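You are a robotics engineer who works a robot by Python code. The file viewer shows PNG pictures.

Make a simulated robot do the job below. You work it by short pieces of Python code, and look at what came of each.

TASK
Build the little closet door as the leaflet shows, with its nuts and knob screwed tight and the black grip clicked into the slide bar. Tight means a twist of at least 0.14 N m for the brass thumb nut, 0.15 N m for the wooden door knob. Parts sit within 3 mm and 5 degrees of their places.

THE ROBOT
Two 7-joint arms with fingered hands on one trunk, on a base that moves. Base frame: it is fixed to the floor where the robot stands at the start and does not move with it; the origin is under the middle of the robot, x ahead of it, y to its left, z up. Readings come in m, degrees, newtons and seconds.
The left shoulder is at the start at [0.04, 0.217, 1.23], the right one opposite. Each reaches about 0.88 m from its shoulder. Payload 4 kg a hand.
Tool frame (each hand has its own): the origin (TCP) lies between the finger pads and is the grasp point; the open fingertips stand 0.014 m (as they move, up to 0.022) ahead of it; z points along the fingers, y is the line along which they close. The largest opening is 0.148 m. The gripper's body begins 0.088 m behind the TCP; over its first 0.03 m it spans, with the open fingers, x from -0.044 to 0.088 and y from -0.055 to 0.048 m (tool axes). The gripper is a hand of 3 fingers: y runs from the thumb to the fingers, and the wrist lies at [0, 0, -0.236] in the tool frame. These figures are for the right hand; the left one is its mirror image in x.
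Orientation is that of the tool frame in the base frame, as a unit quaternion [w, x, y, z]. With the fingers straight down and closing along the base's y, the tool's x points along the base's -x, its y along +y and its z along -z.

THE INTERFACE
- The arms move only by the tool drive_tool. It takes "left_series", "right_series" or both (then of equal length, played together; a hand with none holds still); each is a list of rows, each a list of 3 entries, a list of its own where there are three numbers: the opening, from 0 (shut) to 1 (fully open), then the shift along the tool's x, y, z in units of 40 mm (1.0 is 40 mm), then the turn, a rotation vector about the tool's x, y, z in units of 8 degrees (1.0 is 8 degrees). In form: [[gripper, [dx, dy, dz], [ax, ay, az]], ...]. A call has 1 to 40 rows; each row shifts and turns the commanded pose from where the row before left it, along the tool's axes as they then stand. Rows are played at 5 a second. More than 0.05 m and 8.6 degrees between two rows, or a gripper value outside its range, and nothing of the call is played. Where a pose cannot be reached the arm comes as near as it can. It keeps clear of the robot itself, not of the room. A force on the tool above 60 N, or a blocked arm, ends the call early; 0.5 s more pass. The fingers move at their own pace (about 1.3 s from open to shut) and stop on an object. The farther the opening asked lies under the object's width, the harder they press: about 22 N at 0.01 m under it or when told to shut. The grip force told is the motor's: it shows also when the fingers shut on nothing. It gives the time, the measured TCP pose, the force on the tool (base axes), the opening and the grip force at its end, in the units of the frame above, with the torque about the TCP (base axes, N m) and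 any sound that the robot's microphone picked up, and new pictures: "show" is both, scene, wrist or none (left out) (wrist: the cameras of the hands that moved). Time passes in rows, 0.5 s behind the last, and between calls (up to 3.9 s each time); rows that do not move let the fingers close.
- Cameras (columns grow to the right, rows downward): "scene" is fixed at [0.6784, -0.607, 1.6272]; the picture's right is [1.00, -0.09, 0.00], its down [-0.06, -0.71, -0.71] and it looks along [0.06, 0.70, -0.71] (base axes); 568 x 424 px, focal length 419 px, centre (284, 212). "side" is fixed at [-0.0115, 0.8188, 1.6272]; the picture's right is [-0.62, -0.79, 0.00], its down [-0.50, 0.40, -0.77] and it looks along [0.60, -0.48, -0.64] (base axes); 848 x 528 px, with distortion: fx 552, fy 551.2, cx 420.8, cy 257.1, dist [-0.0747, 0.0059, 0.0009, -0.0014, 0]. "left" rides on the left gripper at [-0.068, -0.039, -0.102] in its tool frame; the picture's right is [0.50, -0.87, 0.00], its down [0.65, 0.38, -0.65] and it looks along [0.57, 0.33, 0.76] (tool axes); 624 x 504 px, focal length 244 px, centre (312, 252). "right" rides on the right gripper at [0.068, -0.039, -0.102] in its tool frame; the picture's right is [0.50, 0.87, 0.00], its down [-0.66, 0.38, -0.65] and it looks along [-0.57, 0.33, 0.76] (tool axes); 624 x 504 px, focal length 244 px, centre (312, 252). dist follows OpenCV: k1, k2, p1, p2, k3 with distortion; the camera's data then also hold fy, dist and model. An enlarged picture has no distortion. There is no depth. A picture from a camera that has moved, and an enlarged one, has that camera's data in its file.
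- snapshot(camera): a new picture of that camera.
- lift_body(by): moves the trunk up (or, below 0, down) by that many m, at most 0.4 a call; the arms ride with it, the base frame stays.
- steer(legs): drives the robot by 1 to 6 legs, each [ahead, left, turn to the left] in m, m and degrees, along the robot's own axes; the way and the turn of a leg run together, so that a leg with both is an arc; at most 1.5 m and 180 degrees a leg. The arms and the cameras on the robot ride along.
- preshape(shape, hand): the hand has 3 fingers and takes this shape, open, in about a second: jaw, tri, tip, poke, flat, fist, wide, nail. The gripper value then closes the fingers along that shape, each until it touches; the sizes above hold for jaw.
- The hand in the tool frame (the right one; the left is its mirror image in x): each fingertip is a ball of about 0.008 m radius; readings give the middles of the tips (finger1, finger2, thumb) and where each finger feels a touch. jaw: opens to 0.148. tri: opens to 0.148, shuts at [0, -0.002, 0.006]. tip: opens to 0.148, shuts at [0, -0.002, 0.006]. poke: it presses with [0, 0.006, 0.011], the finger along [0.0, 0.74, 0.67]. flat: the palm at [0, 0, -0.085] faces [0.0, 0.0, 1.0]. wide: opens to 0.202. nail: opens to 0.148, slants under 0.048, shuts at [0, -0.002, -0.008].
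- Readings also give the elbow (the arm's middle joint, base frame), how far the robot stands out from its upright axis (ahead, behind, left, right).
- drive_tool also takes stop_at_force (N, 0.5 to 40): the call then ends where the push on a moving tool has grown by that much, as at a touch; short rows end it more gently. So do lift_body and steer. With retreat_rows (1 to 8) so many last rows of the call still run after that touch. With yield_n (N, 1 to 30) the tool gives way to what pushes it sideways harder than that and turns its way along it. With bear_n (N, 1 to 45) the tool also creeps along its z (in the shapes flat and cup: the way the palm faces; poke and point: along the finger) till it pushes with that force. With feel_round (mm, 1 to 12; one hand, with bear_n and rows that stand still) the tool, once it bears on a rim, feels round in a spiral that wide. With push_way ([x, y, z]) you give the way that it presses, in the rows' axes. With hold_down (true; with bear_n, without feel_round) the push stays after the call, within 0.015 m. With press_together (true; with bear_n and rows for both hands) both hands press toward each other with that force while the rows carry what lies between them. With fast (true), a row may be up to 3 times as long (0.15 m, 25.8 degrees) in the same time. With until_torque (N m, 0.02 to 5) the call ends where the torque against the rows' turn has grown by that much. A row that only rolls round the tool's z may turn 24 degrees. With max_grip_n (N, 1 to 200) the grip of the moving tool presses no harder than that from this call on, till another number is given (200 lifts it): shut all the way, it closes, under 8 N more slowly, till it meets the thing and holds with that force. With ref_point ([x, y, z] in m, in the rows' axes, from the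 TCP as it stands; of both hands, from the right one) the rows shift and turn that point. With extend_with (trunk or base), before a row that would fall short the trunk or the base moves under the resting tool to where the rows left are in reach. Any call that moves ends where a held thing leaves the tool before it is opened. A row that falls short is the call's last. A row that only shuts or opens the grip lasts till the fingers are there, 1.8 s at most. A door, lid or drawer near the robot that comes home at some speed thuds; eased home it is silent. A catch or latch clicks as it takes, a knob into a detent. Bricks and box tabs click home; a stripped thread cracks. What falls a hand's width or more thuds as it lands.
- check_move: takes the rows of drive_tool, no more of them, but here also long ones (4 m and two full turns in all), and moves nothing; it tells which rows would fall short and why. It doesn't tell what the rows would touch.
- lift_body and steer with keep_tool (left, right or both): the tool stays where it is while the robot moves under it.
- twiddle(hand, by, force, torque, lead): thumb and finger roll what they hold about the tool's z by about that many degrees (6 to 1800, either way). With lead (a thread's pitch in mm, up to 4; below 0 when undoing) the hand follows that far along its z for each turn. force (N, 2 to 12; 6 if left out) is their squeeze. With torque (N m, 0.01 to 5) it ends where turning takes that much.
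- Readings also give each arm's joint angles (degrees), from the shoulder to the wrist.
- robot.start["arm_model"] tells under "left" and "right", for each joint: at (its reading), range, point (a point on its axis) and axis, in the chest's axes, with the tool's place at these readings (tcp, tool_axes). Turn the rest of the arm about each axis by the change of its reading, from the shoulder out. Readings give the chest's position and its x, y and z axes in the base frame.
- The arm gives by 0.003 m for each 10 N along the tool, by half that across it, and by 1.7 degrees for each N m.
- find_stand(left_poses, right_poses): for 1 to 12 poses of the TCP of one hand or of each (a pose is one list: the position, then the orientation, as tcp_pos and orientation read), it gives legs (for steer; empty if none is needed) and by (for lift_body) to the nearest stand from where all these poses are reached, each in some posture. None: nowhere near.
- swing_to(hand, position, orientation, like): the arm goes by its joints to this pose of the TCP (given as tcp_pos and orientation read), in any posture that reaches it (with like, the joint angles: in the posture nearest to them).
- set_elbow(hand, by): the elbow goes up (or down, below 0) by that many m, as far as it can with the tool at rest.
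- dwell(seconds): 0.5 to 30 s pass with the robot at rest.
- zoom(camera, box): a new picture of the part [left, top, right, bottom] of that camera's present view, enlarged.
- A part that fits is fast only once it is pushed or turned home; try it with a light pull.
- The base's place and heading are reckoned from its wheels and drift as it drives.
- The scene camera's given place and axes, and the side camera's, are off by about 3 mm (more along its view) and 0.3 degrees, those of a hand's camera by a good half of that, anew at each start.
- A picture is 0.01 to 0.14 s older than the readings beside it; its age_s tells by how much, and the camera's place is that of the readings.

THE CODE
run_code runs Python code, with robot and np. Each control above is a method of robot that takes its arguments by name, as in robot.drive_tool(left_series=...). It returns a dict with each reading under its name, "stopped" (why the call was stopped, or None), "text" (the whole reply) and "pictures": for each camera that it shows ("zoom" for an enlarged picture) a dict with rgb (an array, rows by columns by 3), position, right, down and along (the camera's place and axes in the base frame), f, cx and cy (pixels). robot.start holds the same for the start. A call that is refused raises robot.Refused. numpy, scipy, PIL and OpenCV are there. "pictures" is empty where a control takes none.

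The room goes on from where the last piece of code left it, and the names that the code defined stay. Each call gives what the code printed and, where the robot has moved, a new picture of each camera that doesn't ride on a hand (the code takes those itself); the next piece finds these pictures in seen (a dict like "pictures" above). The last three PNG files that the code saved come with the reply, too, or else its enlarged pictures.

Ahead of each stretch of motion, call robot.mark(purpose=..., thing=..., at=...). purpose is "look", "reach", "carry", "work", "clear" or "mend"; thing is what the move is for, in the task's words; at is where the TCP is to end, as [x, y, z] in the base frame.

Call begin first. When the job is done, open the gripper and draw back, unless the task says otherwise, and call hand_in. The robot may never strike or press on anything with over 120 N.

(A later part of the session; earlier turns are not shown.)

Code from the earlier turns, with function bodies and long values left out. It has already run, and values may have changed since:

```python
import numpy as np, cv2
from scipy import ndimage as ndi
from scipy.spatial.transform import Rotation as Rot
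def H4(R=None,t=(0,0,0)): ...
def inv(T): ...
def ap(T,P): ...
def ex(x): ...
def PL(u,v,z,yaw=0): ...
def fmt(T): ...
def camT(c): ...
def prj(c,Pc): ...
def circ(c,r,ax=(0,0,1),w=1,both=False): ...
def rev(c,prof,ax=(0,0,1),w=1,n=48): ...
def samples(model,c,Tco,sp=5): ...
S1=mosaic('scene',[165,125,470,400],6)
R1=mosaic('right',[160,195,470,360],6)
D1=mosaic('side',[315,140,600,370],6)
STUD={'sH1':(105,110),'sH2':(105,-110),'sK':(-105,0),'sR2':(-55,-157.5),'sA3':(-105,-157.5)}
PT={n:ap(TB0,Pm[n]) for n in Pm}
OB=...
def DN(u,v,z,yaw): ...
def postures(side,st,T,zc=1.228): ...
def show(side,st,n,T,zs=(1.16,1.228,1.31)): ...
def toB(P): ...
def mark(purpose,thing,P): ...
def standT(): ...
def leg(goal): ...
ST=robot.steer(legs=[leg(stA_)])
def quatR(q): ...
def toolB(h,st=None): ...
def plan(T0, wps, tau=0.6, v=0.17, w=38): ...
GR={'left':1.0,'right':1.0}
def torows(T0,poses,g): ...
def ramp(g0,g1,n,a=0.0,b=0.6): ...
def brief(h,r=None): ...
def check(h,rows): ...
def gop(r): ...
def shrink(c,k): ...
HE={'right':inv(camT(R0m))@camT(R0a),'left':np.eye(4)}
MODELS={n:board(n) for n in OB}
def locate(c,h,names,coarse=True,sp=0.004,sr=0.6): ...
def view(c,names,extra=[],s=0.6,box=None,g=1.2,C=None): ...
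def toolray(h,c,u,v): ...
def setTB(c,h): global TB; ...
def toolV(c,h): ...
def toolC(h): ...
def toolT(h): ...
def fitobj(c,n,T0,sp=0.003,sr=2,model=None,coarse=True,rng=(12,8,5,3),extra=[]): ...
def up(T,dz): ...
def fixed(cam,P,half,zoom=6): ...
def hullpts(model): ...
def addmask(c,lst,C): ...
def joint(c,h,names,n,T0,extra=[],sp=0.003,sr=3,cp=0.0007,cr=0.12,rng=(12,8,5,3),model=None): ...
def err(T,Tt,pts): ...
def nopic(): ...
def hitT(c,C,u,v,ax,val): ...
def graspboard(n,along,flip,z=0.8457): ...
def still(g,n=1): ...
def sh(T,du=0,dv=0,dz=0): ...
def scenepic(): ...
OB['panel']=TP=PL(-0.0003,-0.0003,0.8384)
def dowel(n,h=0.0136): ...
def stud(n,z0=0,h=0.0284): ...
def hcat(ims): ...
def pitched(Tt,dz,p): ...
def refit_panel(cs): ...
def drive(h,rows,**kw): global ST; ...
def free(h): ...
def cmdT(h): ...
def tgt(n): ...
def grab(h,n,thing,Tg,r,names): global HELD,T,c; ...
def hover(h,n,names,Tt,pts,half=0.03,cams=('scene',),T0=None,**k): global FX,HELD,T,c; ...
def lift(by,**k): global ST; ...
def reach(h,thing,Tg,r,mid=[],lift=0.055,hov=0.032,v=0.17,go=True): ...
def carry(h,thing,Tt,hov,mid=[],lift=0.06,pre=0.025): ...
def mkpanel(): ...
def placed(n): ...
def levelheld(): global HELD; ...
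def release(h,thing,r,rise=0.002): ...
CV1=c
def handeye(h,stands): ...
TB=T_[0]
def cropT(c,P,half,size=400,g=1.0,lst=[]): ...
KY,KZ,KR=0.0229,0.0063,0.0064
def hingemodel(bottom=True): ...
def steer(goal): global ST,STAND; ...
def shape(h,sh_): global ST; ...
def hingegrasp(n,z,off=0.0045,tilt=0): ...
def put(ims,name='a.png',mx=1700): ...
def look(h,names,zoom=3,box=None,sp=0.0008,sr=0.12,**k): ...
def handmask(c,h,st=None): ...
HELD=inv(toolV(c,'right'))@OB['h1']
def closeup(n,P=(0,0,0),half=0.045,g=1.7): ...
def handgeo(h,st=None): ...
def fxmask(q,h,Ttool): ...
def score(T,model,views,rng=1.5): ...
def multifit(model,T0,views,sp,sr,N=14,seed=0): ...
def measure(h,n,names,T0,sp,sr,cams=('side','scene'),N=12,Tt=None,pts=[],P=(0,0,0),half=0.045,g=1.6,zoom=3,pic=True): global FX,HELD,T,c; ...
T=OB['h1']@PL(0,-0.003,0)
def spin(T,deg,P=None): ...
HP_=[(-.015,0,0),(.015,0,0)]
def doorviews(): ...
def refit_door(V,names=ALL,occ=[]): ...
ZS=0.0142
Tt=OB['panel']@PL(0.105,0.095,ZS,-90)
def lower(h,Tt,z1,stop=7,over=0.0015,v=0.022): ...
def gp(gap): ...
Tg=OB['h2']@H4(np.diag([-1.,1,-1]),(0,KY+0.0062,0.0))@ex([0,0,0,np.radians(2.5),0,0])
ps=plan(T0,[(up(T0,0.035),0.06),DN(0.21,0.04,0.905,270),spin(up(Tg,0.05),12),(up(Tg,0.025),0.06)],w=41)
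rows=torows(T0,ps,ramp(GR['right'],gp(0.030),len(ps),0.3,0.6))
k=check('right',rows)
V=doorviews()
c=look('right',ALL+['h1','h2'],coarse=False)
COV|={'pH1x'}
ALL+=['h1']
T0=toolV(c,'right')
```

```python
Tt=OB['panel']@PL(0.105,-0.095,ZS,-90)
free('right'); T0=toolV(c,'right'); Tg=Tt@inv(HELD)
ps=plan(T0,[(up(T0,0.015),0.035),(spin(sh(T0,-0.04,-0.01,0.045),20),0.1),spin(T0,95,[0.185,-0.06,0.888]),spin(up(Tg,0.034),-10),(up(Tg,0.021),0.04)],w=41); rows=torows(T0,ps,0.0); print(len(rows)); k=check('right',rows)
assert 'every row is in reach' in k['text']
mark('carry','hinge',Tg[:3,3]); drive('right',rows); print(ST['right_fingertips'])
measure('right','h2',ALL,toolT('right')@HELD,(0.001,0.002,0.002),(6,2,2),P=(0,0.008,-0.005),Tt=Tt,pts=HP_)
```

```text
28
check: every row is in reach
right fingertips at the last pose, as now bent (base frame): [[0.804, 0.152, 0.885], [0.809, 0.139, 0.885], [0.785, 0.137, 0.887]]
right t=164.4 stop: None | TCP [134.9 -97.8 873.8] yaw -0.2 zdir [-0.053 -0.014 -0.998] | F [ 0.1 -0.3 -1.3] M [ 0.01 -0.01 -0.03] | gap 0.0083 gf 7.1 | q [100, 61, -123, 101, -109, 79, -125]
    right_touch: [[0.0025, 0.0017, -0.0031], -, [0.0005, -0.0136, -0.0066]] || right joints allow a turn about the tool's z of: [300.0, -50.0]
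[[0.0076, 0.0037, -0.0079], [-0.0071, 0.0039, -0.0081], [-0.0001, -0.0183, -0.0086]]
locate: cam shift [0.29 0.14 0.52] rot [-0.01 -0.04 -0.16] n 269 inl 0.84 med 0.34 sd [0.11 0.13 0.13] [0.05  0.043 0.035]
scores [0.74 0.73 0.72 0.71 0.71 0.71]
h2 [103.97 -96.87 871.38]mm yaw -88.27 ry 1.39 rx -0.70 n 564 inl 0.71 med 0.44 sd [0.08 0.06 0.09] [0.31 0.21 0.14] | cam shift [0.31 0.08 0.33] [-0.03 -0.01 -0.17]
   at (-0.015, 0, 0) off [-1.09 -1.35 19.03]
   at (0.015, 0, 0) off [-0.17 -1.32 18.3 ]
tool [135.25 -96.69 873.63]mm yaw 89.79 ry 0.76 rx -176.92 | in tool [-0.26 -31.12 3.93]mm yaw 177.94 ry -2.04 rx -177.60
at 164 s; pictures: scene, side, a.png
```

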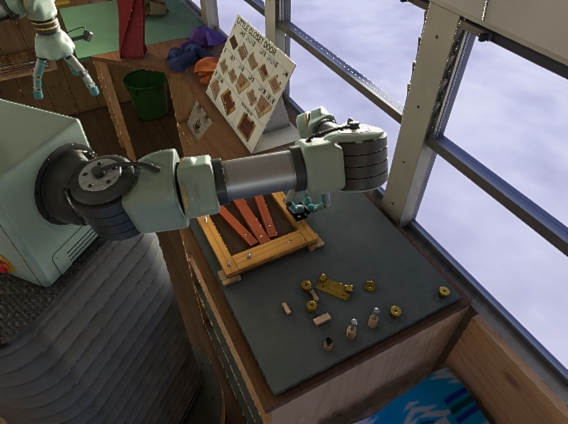

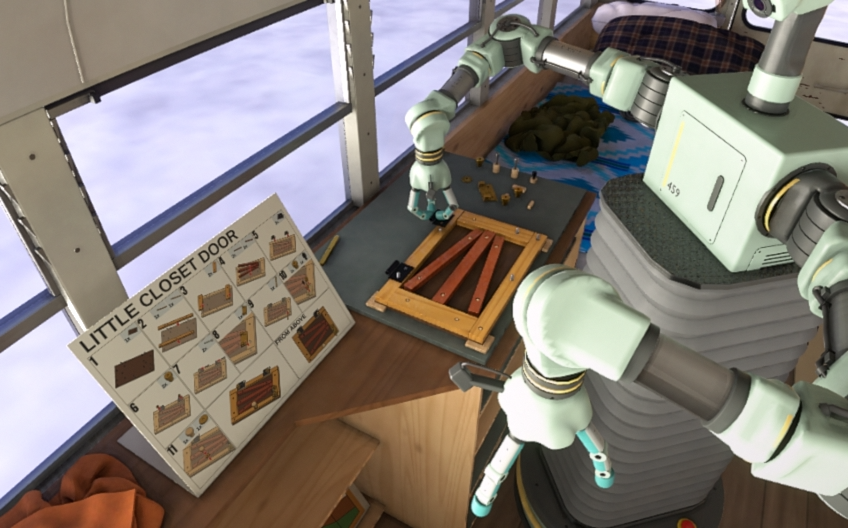

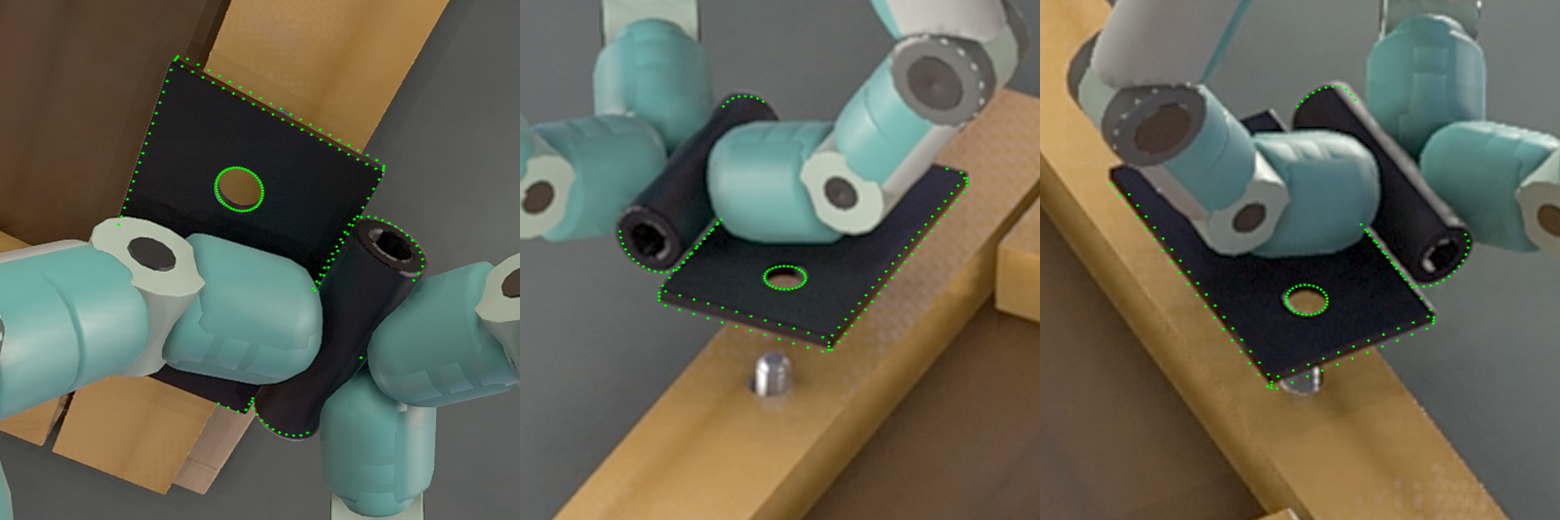

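```python
lower('right',Tt,0.0165,stop=3,over=0.001,v=0.014)
measure('right','h2',ALL,toolT('right')@HELD,(0.001,0.002,0.002),(6,2,2),P=(0,0.008,-0.005),Tt=Tt,pts=HP_,N=6)
put([cropT(q,PT[n]-[0,0,0.008],0.02,400,1.4) for q,n in ((S1,'n2'),(D1,'n2'),(R1,'n2'),(CV1,'n1'))],'b.png')
```

```text
right t=167.0 stop: None | TCP [134.9 -96.8 854.5] yaw -1.9 zdir [-0.043 -0.033 -0.999] | F [ 0.7  0.3 -0.1] M [ 0.01 -0.04 -0.01] | gap 0.0083 gf 6.8 | q [98, 60, -123, 99, -110, 77, -121]
    right_touch: [[0.0024, 0.0024, -0.0032], -, [0.001, -0.0126, -0.0062]] || right joints allow a turn about the tool's z of: [300.0, -50.0]
[[0.0076, 0.0037, -0.0079], [-0.0071, 0.0039, -0.0081], [-0.0001, -0.0183, -0.0086]]
locate: cam shift [1.25 0.85 0.36] rot [ 0.05 -0.   -0.07] n 229 inl 0.84 med 0.39 sd [0.1  0.1  0.12] [0.046 0.043 0.034]
scores [0.69 0.69 0.69 0.68 0.6  0.38]
h2 [104.86 -95.19 852.87]mm yaw -90.24 ry 0.58 rx -0.86 n 518 inl 0.69 med 0.53 sd [0.08 0.06 0.09] [0.3  0.21 0.13] | cam shift [1.15 0.82 0.12] [ 0.01  0.02 -0.06]
   at (-0.015, 0, 0) off [0.32 0.34 0.31]
   at (0.015, 0, 0) off [0.2  0.34 0.  ]
tool [136.06 -95.97 855.02]mm yaw 88.04 ry 1.88 rx -177.48 | in tool [-0.22 -31.09 3.53]mm yaw 178.18 ry -2.38 rx -178.29
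at 167 s; pictures: scene, side, a.png, b.png
```

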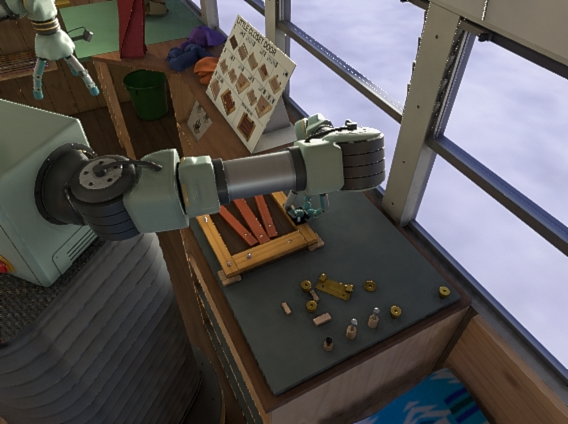

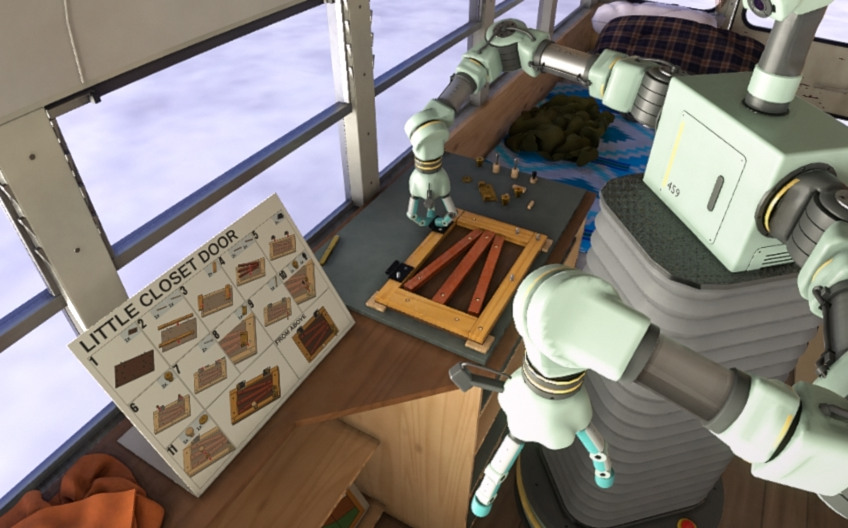

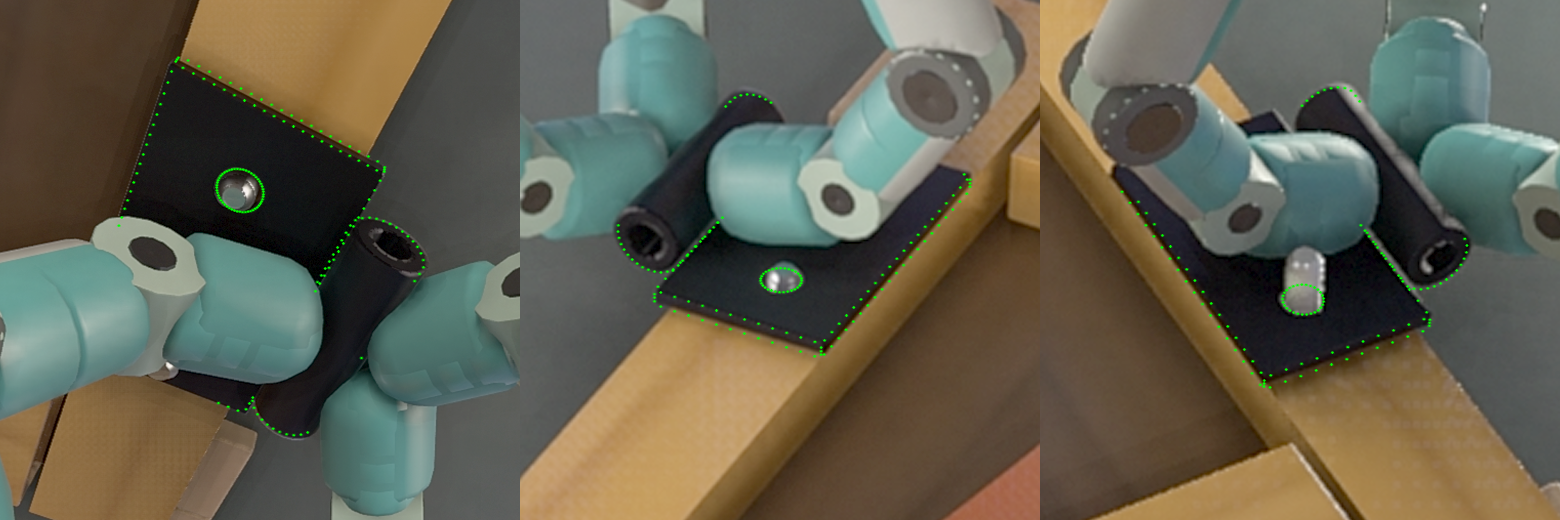

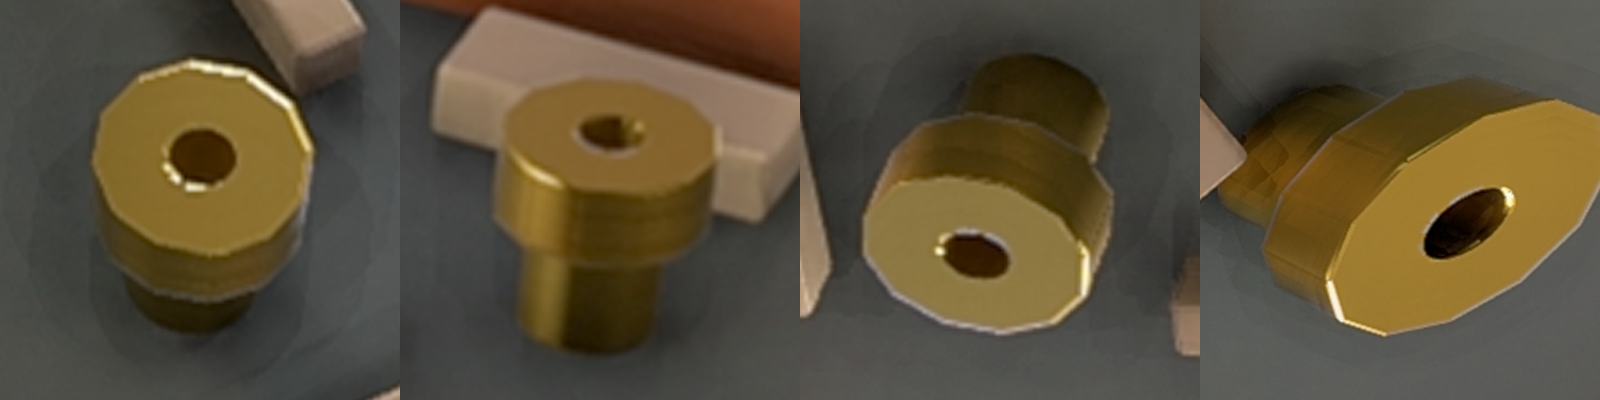

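```python
OB['h2']=Tt.copy(); COV|={'pH2x'}; mkpanel(); ALL+=['h2']
def unroll(q,P0,z0,z1,r=0.003,s=20000):
    cam=q['C'][:3,3]; a0=np.arctan2(cam[1]-P0[1],cam[0]-P0[0])
    aa,zz=np.meshgrid(a0+np.linspace(-1.3,1.3,156),np.arange(z1,z0,-1/s))
    P=np.stack([P0[0]+r*np.cos(aa),P0[1]+r*np.sin(aa),zz],-1); uv=(prj(q,ap(inv(q['C']),P))-0.5).astype(np.float32)
    return cv2.remap(q['rgb'],uv[...,0],uv[...,1],cv2.INTER_CUBIC)
ims=[]
for q,n in ((R1,'sA3'),(R1,'sR2'),(R1,'sK'),(S1,'sA3'),(S1,'sR2'),(D1,'sH1'),(S1,'sH2')):
    im=unroll(q,ap(TP,(STUD[n][0]/1e3,STUD[n][1]/1e3,0)),0.840,0.866); p=im[20:-40,50:100].mean((1,2)); p=p-ndi.gaussian_filter1d(p,40)
    F=np.abs(np.fft.rfft(p*np.hanning(len(p)),8192)); fr=np.fft.rfftfreq(8192,0.05); m=(fr>0.2)&(fr<1.5); print(n,round(1/fr[m][F[m].argmax()],2),end='; ')
    ims.append(np.clip((im-im.mean())*3+128,0,255).astype(np.uint8))
put(ims)
_samples0=samples
def samples(model,c,Tco,sp=5):
    plain=[p[1] if p[0]=='hid' else p for p in model]; P,uv,N,W,I=_samples0(plain,c,Tco,sp); ok=np.ones(len(P),bool)
    for k_,p in enumerate(model):
        if p[0]=='hid' and np.any(I==k_):
            for V in p[2]:
                hl=cv2.convexHull(prj(c,ap(Tco,V)).astype(np.float32))
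                for i in np.nonzero(I==k_)[0]:
                    if cv2.pointPolygonTest(hl,(float(uv[i,0]),float(uv[i,1])),True)>-2: ok[i]=False
    return P[ok],uv[ok],N[ok],W[ok],I[ok]
_hull0=hullpts
def hullpts(model): return _hull0([p[1] if p[0]=='hid' else p for p in model])
def nutmodel(R=0.01085,h0=0.013,H=0.022,r=0.007):
    head=rev((0,0,0),[(R,h0),(R,H-0.0004),(R-0.0004,H)])
    return [head,circ((0,0,H),R-0.0003,w=0.5),circ((0,0,H),0.0035,w=1.5),('hid',rev((0,0,0),[(r,0),(r,h0)]),[_hull0([head])])]
for n in ('n1','n2','n3','n4'): OB[n]=PL(*PT[n][:2],0.830); MODELS[n]=nutmodel()
for h0 in (0.012,0.013,0.014):
    print(h0,[round(score(OB[n],nutmodel(h0=h0),[S1,D1,R1]),3) for n in ('n1','n2')])
put([cropT(q,PT[n]-[0,0,0.008],0.02,300,1.4,[(MODELS[n],OB[n])]) for q,n in ((S1,'n2'),(D1,'n2'),(R1,'n2'),(CV1,'n1'))],'b.png')
```

```text
sA3 3.98; sR2 3.94; sK 4.1; sA3 4.6; sR2 4.82; sH1 3.01; sH2 3.5; 0.012 [np.float64(0.773), np.float64(0.762)]
0.013 [np.float64(0.837), np.float64(0.84)]
0.014 [np.float64(0.838), np.float64(0.829)]
at 167 s; pictures: a.png, b.png
```

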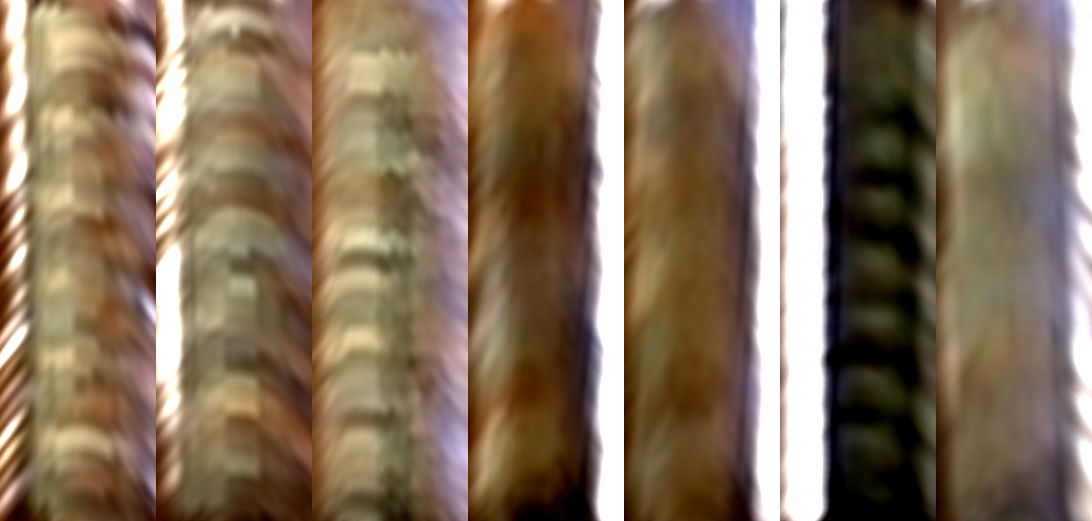

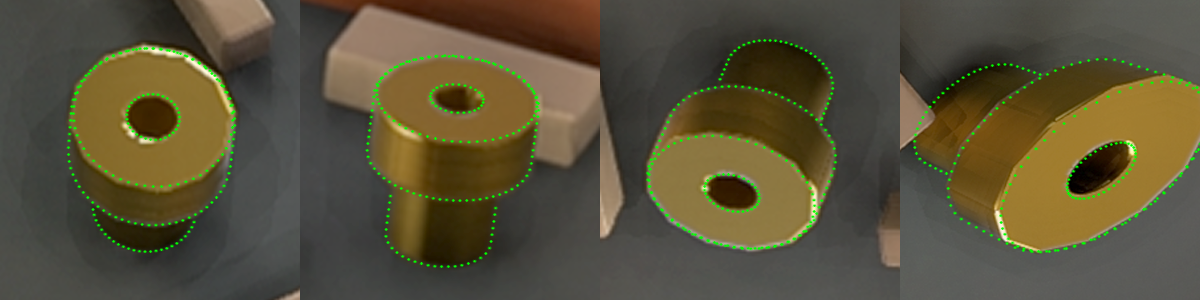

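```python
mark('clear','hinge',toolT('right')[:3,3]+[0,0,0.05]); T0=cmdT('right')
ps=plan(T0,[(DN(0.15,-0.13,0.91,352),0.08)],tau=0.4)
ps=plan(T0,[(up(T0,0.025),0.06),(DN(0.155,-0.14,0.915,350),0.12)],tau=0.4)
drive('right',still(gp(0.022),2)+torows(T0,ps,gp(0.022)),max_grip_n=200)
shape('right','tip')
Tg=DN(*PT['n4'][:2],0.8545,300)
reach('right','brass thumb nut',Tg,0.027,lift=0,hov=0.022); print(ST['right_fingertips'])
c=look('right',ALL+['n3','n4'],coarse=False); print(fmt(toolV(c,'right')))
V=doorviews(); OB['h2']=fitobj(V[0],'h2',OB['h2'],sp=0.001,sr=1,coarse=False,extra=[V[1]])
put([view(c,ALL+['n3','n4'],s=0.4,g=1.5)]+[cropT(q,OB['h2'][:3,3],0.045,500,1.6,[(MODELS['h2'],OB['h2'])]) for q in V])
```

```text
right t=170.1 stop: None | TCP [ 154.1 -141.4  916.5] yaw -10.1 zdir [-0.002 -0.001 -1.   ] | F [ 0.6  0.1 -0.1] M [ 0.   -0.02 -0.01] | gap 0.0227 gf 0.0 | q [108, 69, -123, 104, -113, 86, -122]
    right joints allow a turn about the tool's z of: [300.0, -50.0]
right t=171.0 stop: None | TCP [ 154.1 -141.7  916.5] yaw -10.1 zdir [-0.003 -0.004 -1.   ] | F [-0.1 -0.6 -0.4] M [ 0.03 -0.03  0.01] | gap 0.1443 gf 0.0 | q [108, 69, -123, 104, -113, 86, -122]
[[0.0701, 0.0413, 0.0064], [-0.0683, 0.0401, 0.0068], [-0.0005, -0.0798, 0.0066]]
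right t=175.2 stop: None | TCP [ 289.4 -441.1  878. ] yaw -59.9 zdir [-0.     0.006 -1.   ] | F [-0.2 -0.4  0. ] M [0.   0.   0.03] | gap 0.0378 gf 0.1 | q [93, 79, -120, 47, -95, 84, -139]
    right joints allow a turn about the tool's z of: [310.0, -30.0]
[[0.0228, 0.014, 0.0049], [-0.0229, 0.0129, 0.0055], [0.0003, -0.0272, 0.0055]]
locate: cam shift [ 0.33  0.32 -0.26] rot [ 0.06 -0.05  0.  ] n 187 inl 0.76 med 0.57 sd [0.3  0.29 0.32] [0.106 0.11  0.118]
[289.86 -439.81 877.67]mm yaw 29.98 ry -0.18 rx -179.70
h2 [104.82 -95.37 852.61]mm yaw -89.80 ry 0.07 rx 0.54 n 155 inl 0.77 med 0.35 sd [0.49 0.25 0.41] [0.35 0.27 0.24]
at 175 s; pictures: scene, side, a.png
```

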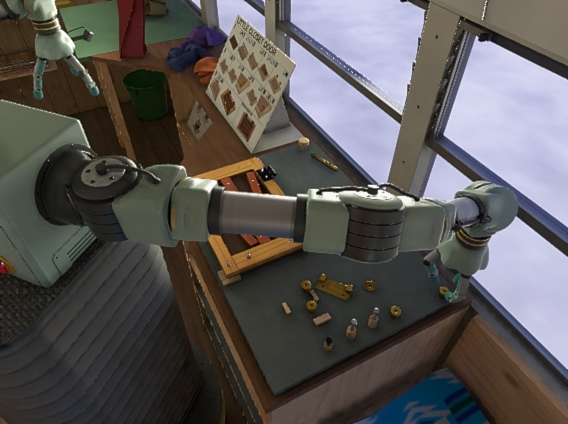

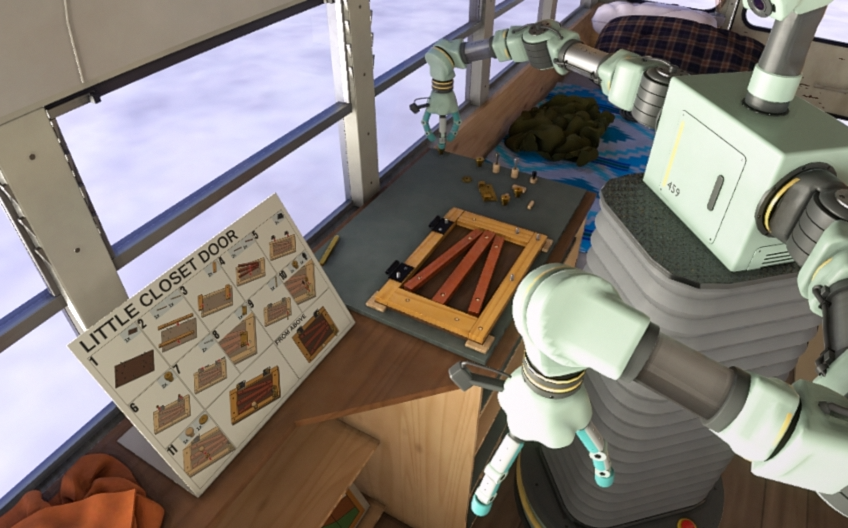

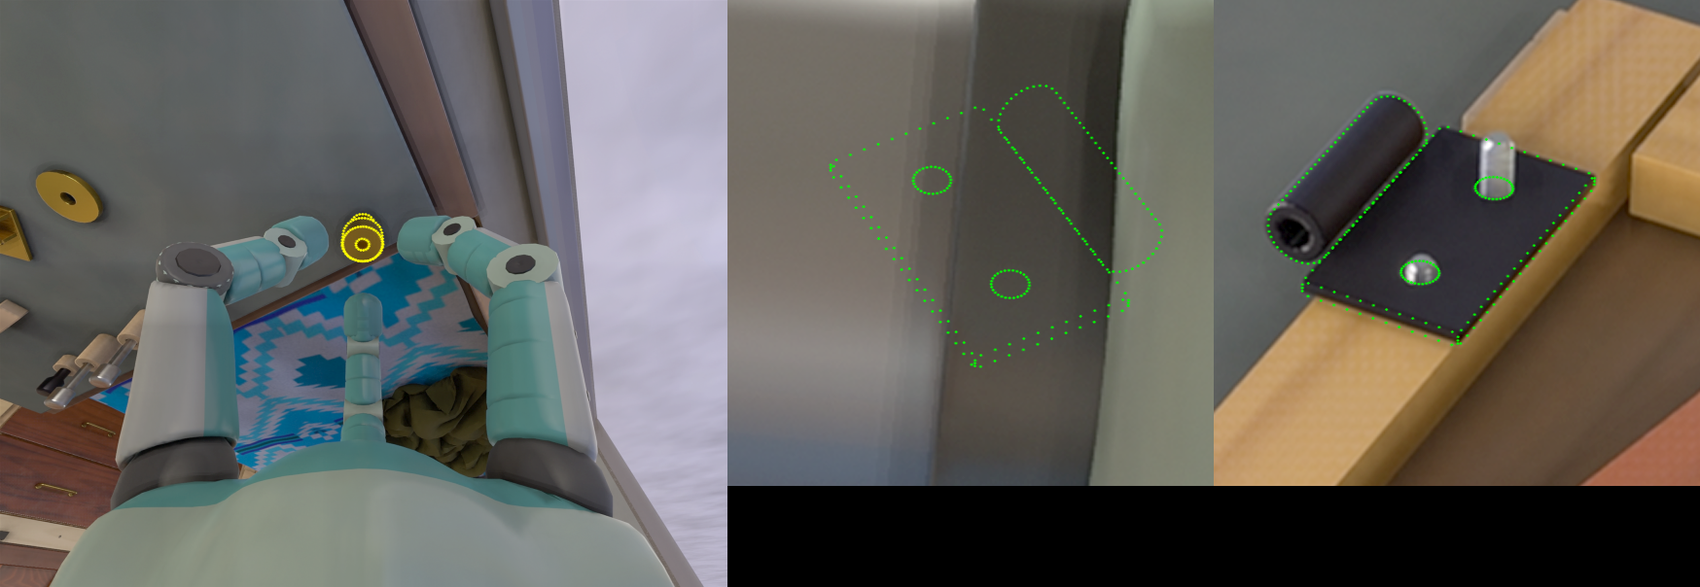

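```python
Tg=DN(*PT['n4'][:2],0.8537,300)
free('right'); T0=toolV(c,'right')
drive('right',torows(T0,plan(T0,[(Tg,0.05)],tau=0.4),GR['right'])+still(0.0),max_grip_n=12); print(ST['right_fingertips'])
def nutheld(h,n,T0,names,cams,**k):
    # the turn about the nut's own axis is not measured
    measure(h,n,names,T0,(0.0015,0.0015,0.001),(3,3,0.01),cams=cams,P=(0,0,0.008),half=0.03,g=1.3,**k)
nutheld('right','n4',OB['n4'],ALL,('scene','side'),N=5)
```

```text
right t=178.2 stop: None | TCP [ 287.4 -441.   854.2] yaw -60.0 zdir [-0.002 -0.006 -1.   ] | F [ 0.6 -0.8 -0.5] M [-0.   -0.03 -0.04] | gap 0.0177 gf 12.3 | q [88, 78, -120, 46, -90, 80, -138]
    right_touch: [[0.0116, 0.0056, 0.005], [-0.0067, 0.0075, 0.0047], [0.0013, -0.0081, 0.0055]] || right joints allow a turn about the tool's z of: [310.0, -30.0]
[[0.0156, 0.0092, 0.0047], [-0.013, 0.0079, 0.0053], [0.0001, -0.0124, 0.0048]]
Traceback (most recent call last):
  File "code73", line 8, in <module>
    nutheld('right','n4',OB['n4'],ALL,('scene','side'),N=5)
    ~~~~~~~^^^^^^^^^^^^^^^^^^^^^^^^^^^^^^^^^^^^^^^^^^^^^^^^
  File "code73", line 7, in nutheld
    measure(h,n,names,T0,(0.0015,0.0015,0.001),(3,3,0.01),cams=cams,P=(0,0,0.008),half=0.03,g=1.3,**k)
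    ~~~~~~~^^^^^^^^^^^^^^^^^^^^^^^^^^^^^^^^^^^^^^^^^^^^^^^^^^^^^^^^^^^^^^^^^^^^^^^^^^^^^^^^^^^^^^^^^^^
  File "code62", line 34, in measure
    cm=addmask(c,[(MODELS[n],T0)],C0); locate(cm,h,names,sp=0.0008,sr=0.12,coarse=False); c['C']=cm['C']
                                       ~~~~~~^^^^^^^^^^^^^^^^^^^^^^^^^^^^^^^^^^^^^^^^^^^
  File "code25", line 27, in locate
    x,info=efit([(cc,MODELS[n],(lambda x,n=n: inv(C0@ex(x))@OB[n])) for n in names],x,pri,rn)
           ~~~~^^^^^^^^^^^^^^^^^^^^^^^^^^^^^^^^^^^^^^^^^^^^^^^^^^^^^^^^^^^^^^^^^^^^^^^^^^^^^^
ValueError: need at least one array to concatenate
at 178 s; pictures: scene, side, 1141_zoom.png, 1142_zoom.png, 1143_zoom.png
```

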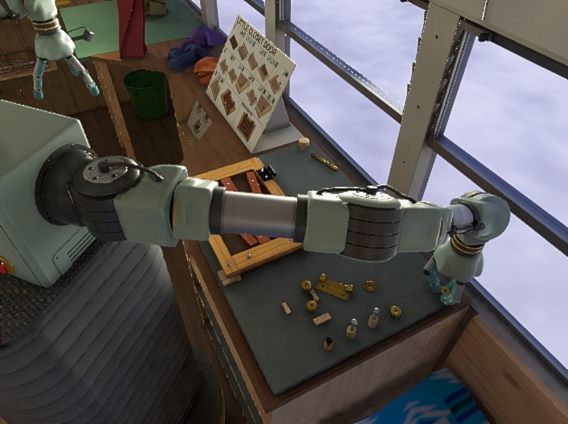

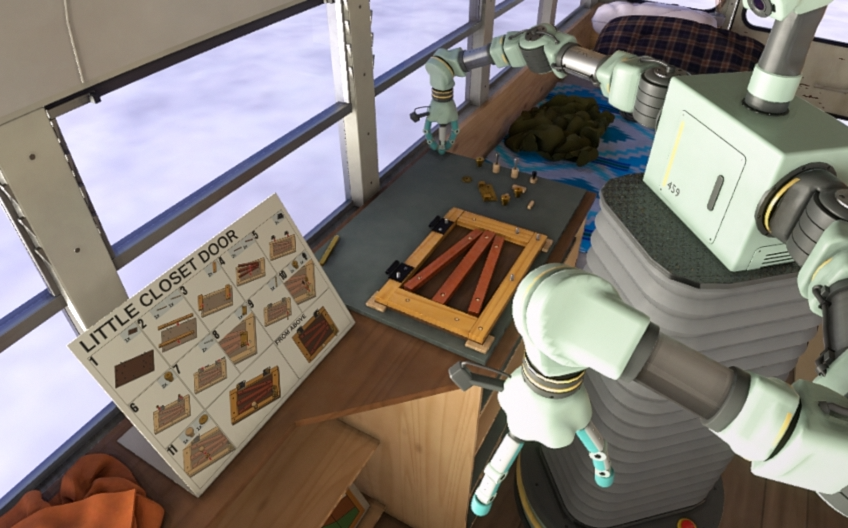

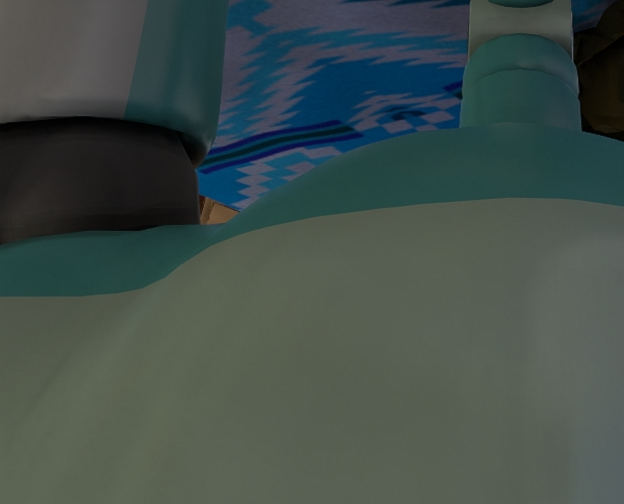

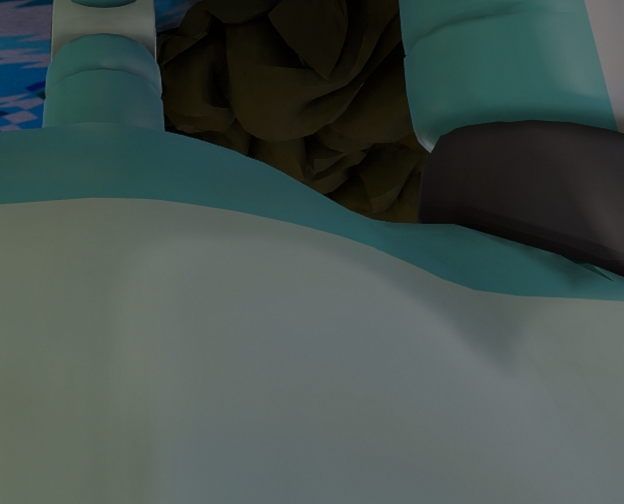

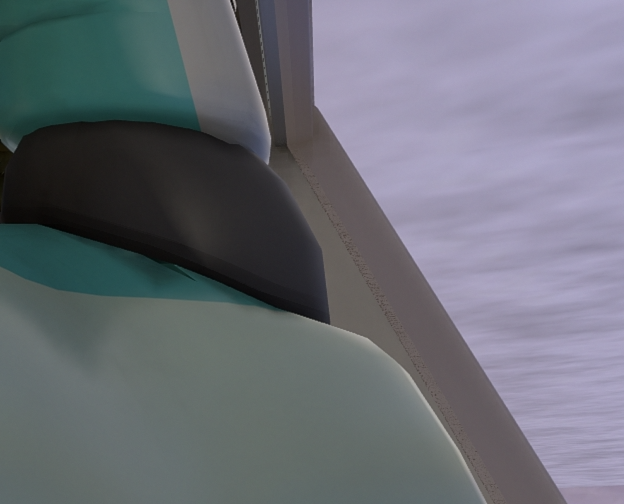

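```python
_locate0=locate
def locate(c,h,names,**k):
    try: return _locate0(c,h,names,**k)
    except ValueError: c['C']=TB@camT(c)@HE[h]; print('no landmarks'); return c['C']
def studT(n,z): return OB['panel']@PL(STUD[n][0]/1e3,STUD[n][1]/1e3,z)
free('right'); T0=toolT('right')
HELD=H4(np.diag([-1.,1,-1]),(0.0018,0.0023,T0[2,3]-0.830))
Tt=studT('sH2',ZS+0.003); Tg=DN(0,0,0,360); Tg[:3,3]=Tt[:3,3]-Tg[:3,:3]@HELD[:3,3]; print(fmt(Tg))
ps=plan(T0,[(up(T0,0.06),0.08),up(Tg,0.05),(up(Tg,0.017),0.06)]); rows=torows(T0,ps,0.0); k=check('right',rows)
assert 'every row is in reach' in k['text']
mark('carry','brass thumb nut',Tg[:3,3]); drive('right',rows); print(ST['right_fingertips'])
nutheld('right','n4',toolT('right')@HELD,ALL,('scene','side'),N=6); print(np.round((T[:3,3]-Tt[:3,3])*1000,2),T[:3,2])
```

```text
[102.29 -112.33 879.67]mm yaw 90.00 ry 0.00 rx 180.00
check: every row is in reach
right fingertips at the last pose, as now bent (base frame): [[0.782, 0.135, 0.894], [0.792, 0.108, 0.894], [0.768, 0.112, 0.894]]
right t=183.4 stop: None | TCP [ 103.4 -112.4  896.6] yaw 0.2 zdir [-0.004  0.002 -1.   ] | F [-0.1  0.1 -0.7] M [-0.01 -0.01  0.03] | gap 0.0162 gf 8.5 | q [100, 68, -116, 113, -119, 87, -119]
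    right_touch: [[0.0121, 0.0063, 0.0043], [-0.0066, 0.007, 0.0047], [0.0011, -0.0083, 0.0055]] || right joints allow a turn about the tool's z of: [300.0, -60.0]
[[0.0156, 0.0092, 0.0047], [-0.013, 0.0079, 0.0053], [0.0005, -0.0143, 0.006]]
locate: cam shift [ 0.29  0.78 -0.4 ] rot [ 0.1   0.08 -0.1 ] n 593 inl 0.66 med 0.64 sd [0.1  0.13 0.11] [0.054 0.033 0.019]
scores [0.89 0.89 0.89 0.89 0.88 0.45]
n4 [105.59 -109.09 873.41]mm yaw -89.90 ry 0.21 rx -0.01 n 726 inl 0.69 med 0.54 sd [0.11 0.1  0.13] [0.29 0.32 0.01] | cam shift [ 0.39  0.92 -0.57] [ 0.02  0.11 -0.18]
tool [103.45 -110.84 897.11]mm yaw 89.92 ry -0.15 rx -179.73 | in tool [1.70 2.25 23.70]mm yaw 179.82 ry -0.06 rx -179.74
[ 1.    1.44 17.69] [ 0.0001 -0.0037  1.    ]
at 183 s; pictures: scene, side, a.png
```

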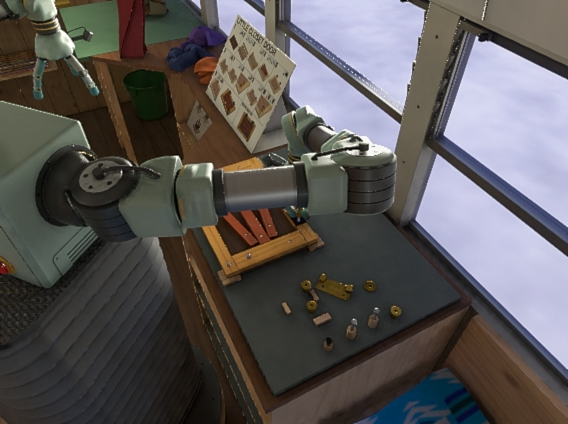

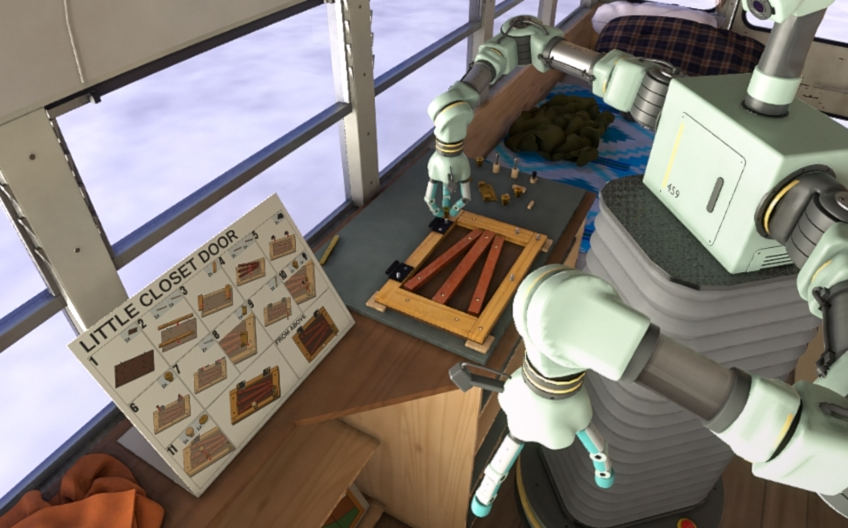

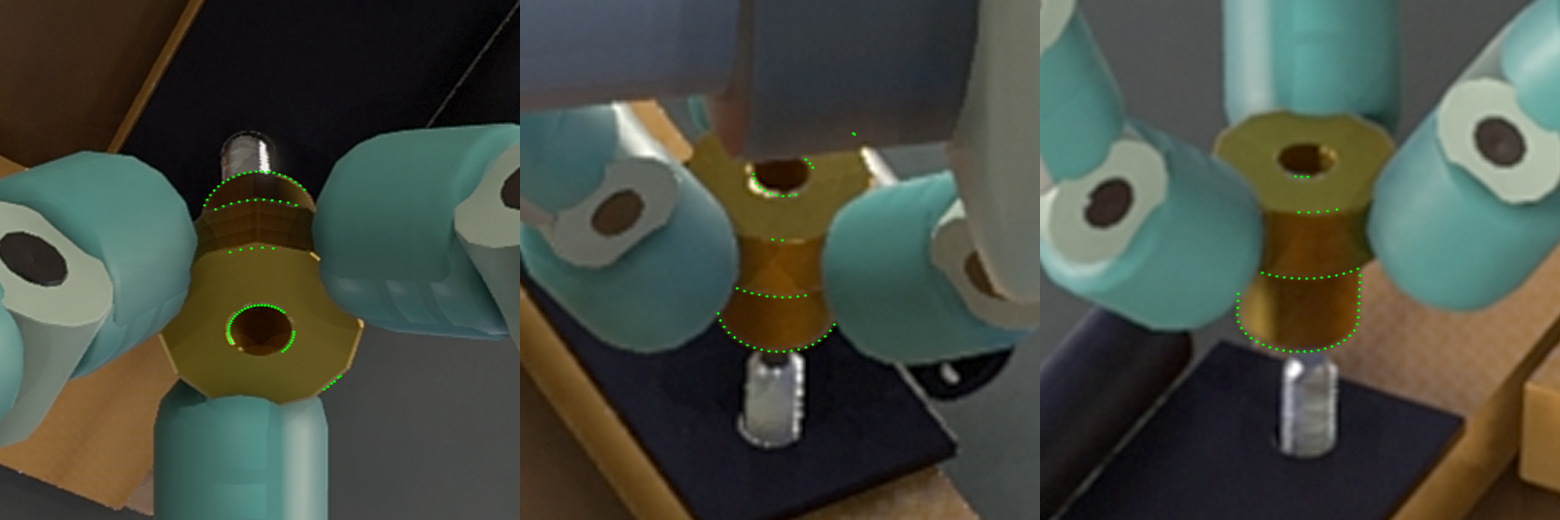

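```python
def upright(T,P):
    # T with its z made vertical, at P
    z=T[:3,2]; a=np.cross(z,[0,0,1.]); R=Rot.from_rotvec(a/np.linalg.norm(a)*np.arcsin(np.linalg.norm(a))).as_matrix() if np.linalg.norm(a)>1e-9 else np.eye(3)
    return H4(R@T[:3,:3],P)
Tt=upright(T,studT('sH2',ZS+0.003)[:3,3])
mark('carry','brass thumb nut',(Tt@inv(HELD))[:3,3])
lower('right',Tt,0.0135,stop=2.5,over=0.0,v=0.007)
nutheld('right','n4',toolT('right')@HELD,ALL,('scene','side'),N=4); print(np.round((T[:3,3]-Tt[:3,3])*1000,2),T[:3,2])
```

```text
right t=186.1 stop: stopped in row 11 (right hand): the force on the tool changed by as much as was asked; the commanded pose now lies on the row's line, as far along as the tool got | TCP [ 102.7 -113.4  883.8] yaw 0.2 zdir [-0.003  0.001 -1.   ] | F [ 0.2  1.3 -2.2] M [0.   0.01 0.01] | gap 0.0175 gf 8.8 | q [98, 68, -116, 113, -119, 85, -118]
    right_touch: [[0.011, 0.0064, 0.0053], [-0.0063, 0.0064, 0.0053], [0.0015, -0.0077, 0.0049]] || right joints allow a turn about the tool's z of: [300.0, -60.0] || stopped in row 11 (right hand): the force on the tool changed by as much as was asked; the commanded pose now lies on the row's line, as far along as the tool got
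[[0.0156, 0.0092, 0.0047], [-0.013, 0.0079, 0.0053], [0.0004, -0.0141, 0.0049]]
locate: cam shift [ 0.74  0.85 -0.22] rot [ 0.08  0.11 -0.04] n 508 inl 0.74 med 0.52 sd [0.08 0.11 0.09] [0.047 0.029 0.018]
scores [0.95 0.95 0.94 0.94]
n4 [104.71 -110.70 859.54]mm yaw -89.85 ry 0.86 rx -0.35 n 629 inl 0.75 med 0.5 sd [0.1  0.09 0.13] [0.28 0.28 0.01] | cam shift [ 0.76  0.83 -0.25] [ 0.08  0.12 -0.04]
tool [102.75 -112.39 883.35]mm yaw 89.92 ry -0.12 rx -179.70 | in tool [1.64 2.07 23.81]mm yaw 179.77 ry -0.74 rx 179.95
[ 0.11 -0.17  3.82] [ 0.0061 -0.015   0.9999]
at 186 s; pictures: scene, side, a.png
```

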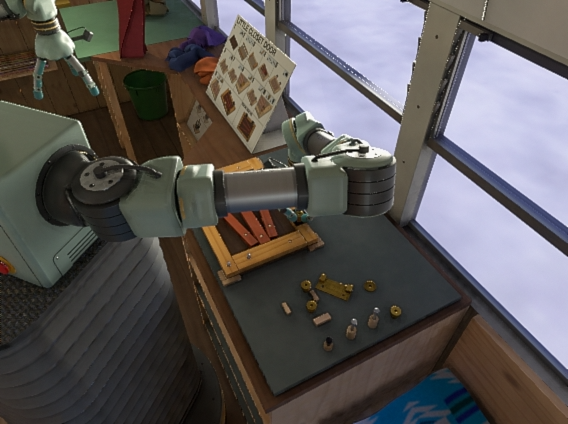

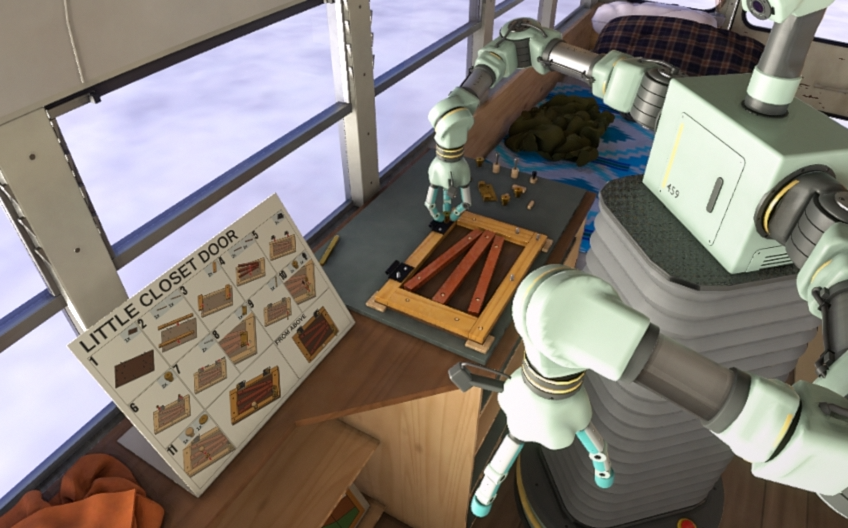

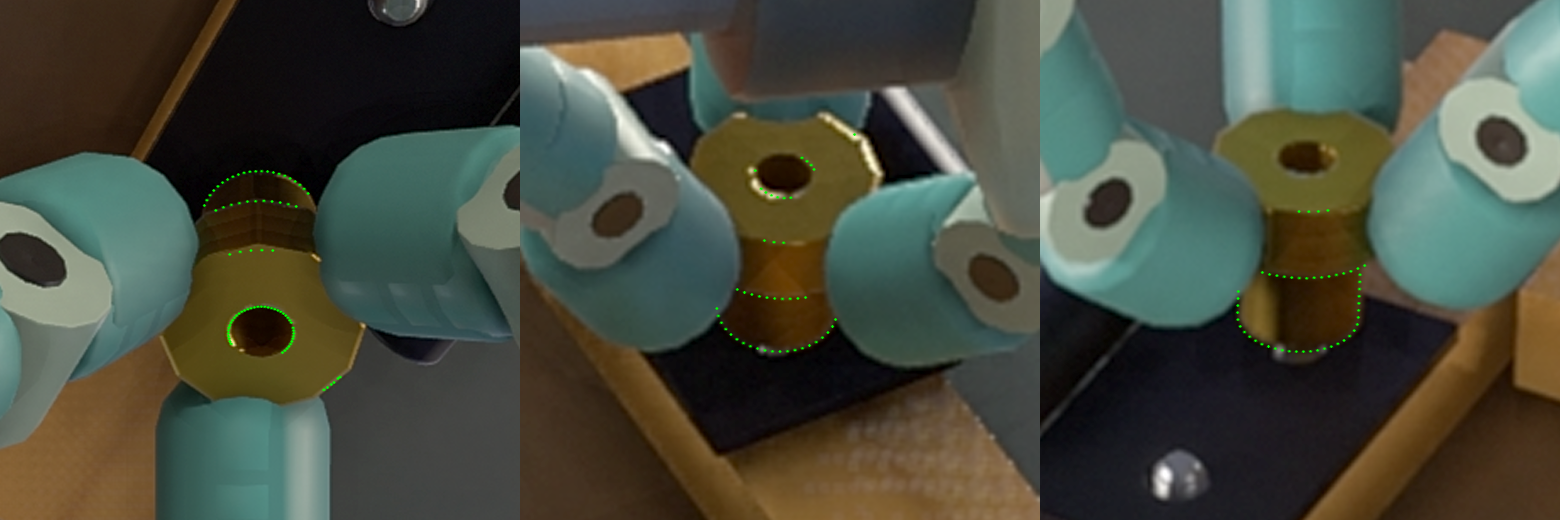

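```python
mark('work','brass thumb nut',T[:3,3]+[0,0,0.023])
z_before=T[2,3]
drive('right',still(gp(0.025))+[[gp(0.025),[HELD[0,3]/0.04,HELD[1,3]/0.04,0.0005/0.04],[0,0,0]]],max_grip_n=200)
def twid(h,**k):
    global ST
    ST=robot.twiddle(hand=h,**k); brief(h); free(h); GR[h]=gp(ST[h+'_finger_gap']); print(ST[h+'_fingertips'])
twid('right',by=360,lead=1.25,torque=0.2)
nutheld('right','n4',up(T,-0.0012),ALL,('scene','side'),N=4); print(np.round((T[:3,3]-Tt[:3,3])*1000,2),T[:3,2])
```

```text
right t=187.5 stop: None | TCP [ 103.8 -114.6  883.9] yaw 0.2 zdir [-0.004  0.002 -1.   ] | F [-0.3  0.  -0.6] M [-0.03  0.02 -0.01] | gap 0.0257 gf 0.0 | q [98, 68, -116, 112, -119, 84, -118]
    right joints allow a turn about the tool's z of: [300.0, -60.0]
right t=207.3 stop: None | TCP [ 105.  -111.2  882.2] yaw 179.8 zdir [ 0.004 -0.007 -1.   ] | F [ 0.2 -0.1  0.3] M [0.   0.   0.02] | gap 0.0274 gf 0.0 | q [69, 68, -78, 112, -133, 104, 52]
    right_mean force: [0.42, 0.36, -0.35] || fingers rolled: 360.0 || strokes: 3
[[0.0186, 0.0109, 0.0052], [-0.0201, 0.0109, 0.0058], [0.0004, -0.0221, 0.0061]]
locate: cam shift [ 1.03  0.18 -0.03] rot [ 0.01 -0.08 -0.13] n 743 inl 0.81 med 0.45 sd [0.07 0.09 0.06] [0.023 0.018 0.013]
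scores [1. 1. 1. 1.]
n4 [104.61 -110.72 859.38]mm yaw -89.85 ry -0.24 rx -0.03 n 884 inl 0.8 med 0.45 sd [0.15 0.11 0.28] [0.24 0.26 0.01] | cam shift [ 1.03  0.18 -0.04] [ 0.01 -0.08 -0.13]
tool [104.83 -109.92 882.17]mm yaw -90.18 ry -0.52 rx -179.81 | in tool [0.60 0.30 22.80]mm yaw -0.33 ry -0.28 rx 179.77
[ 0.01 -0.19  3.66] [0.0006 0.0041 1.    ]
at 207 s; pictures: scene, side, a.png
```

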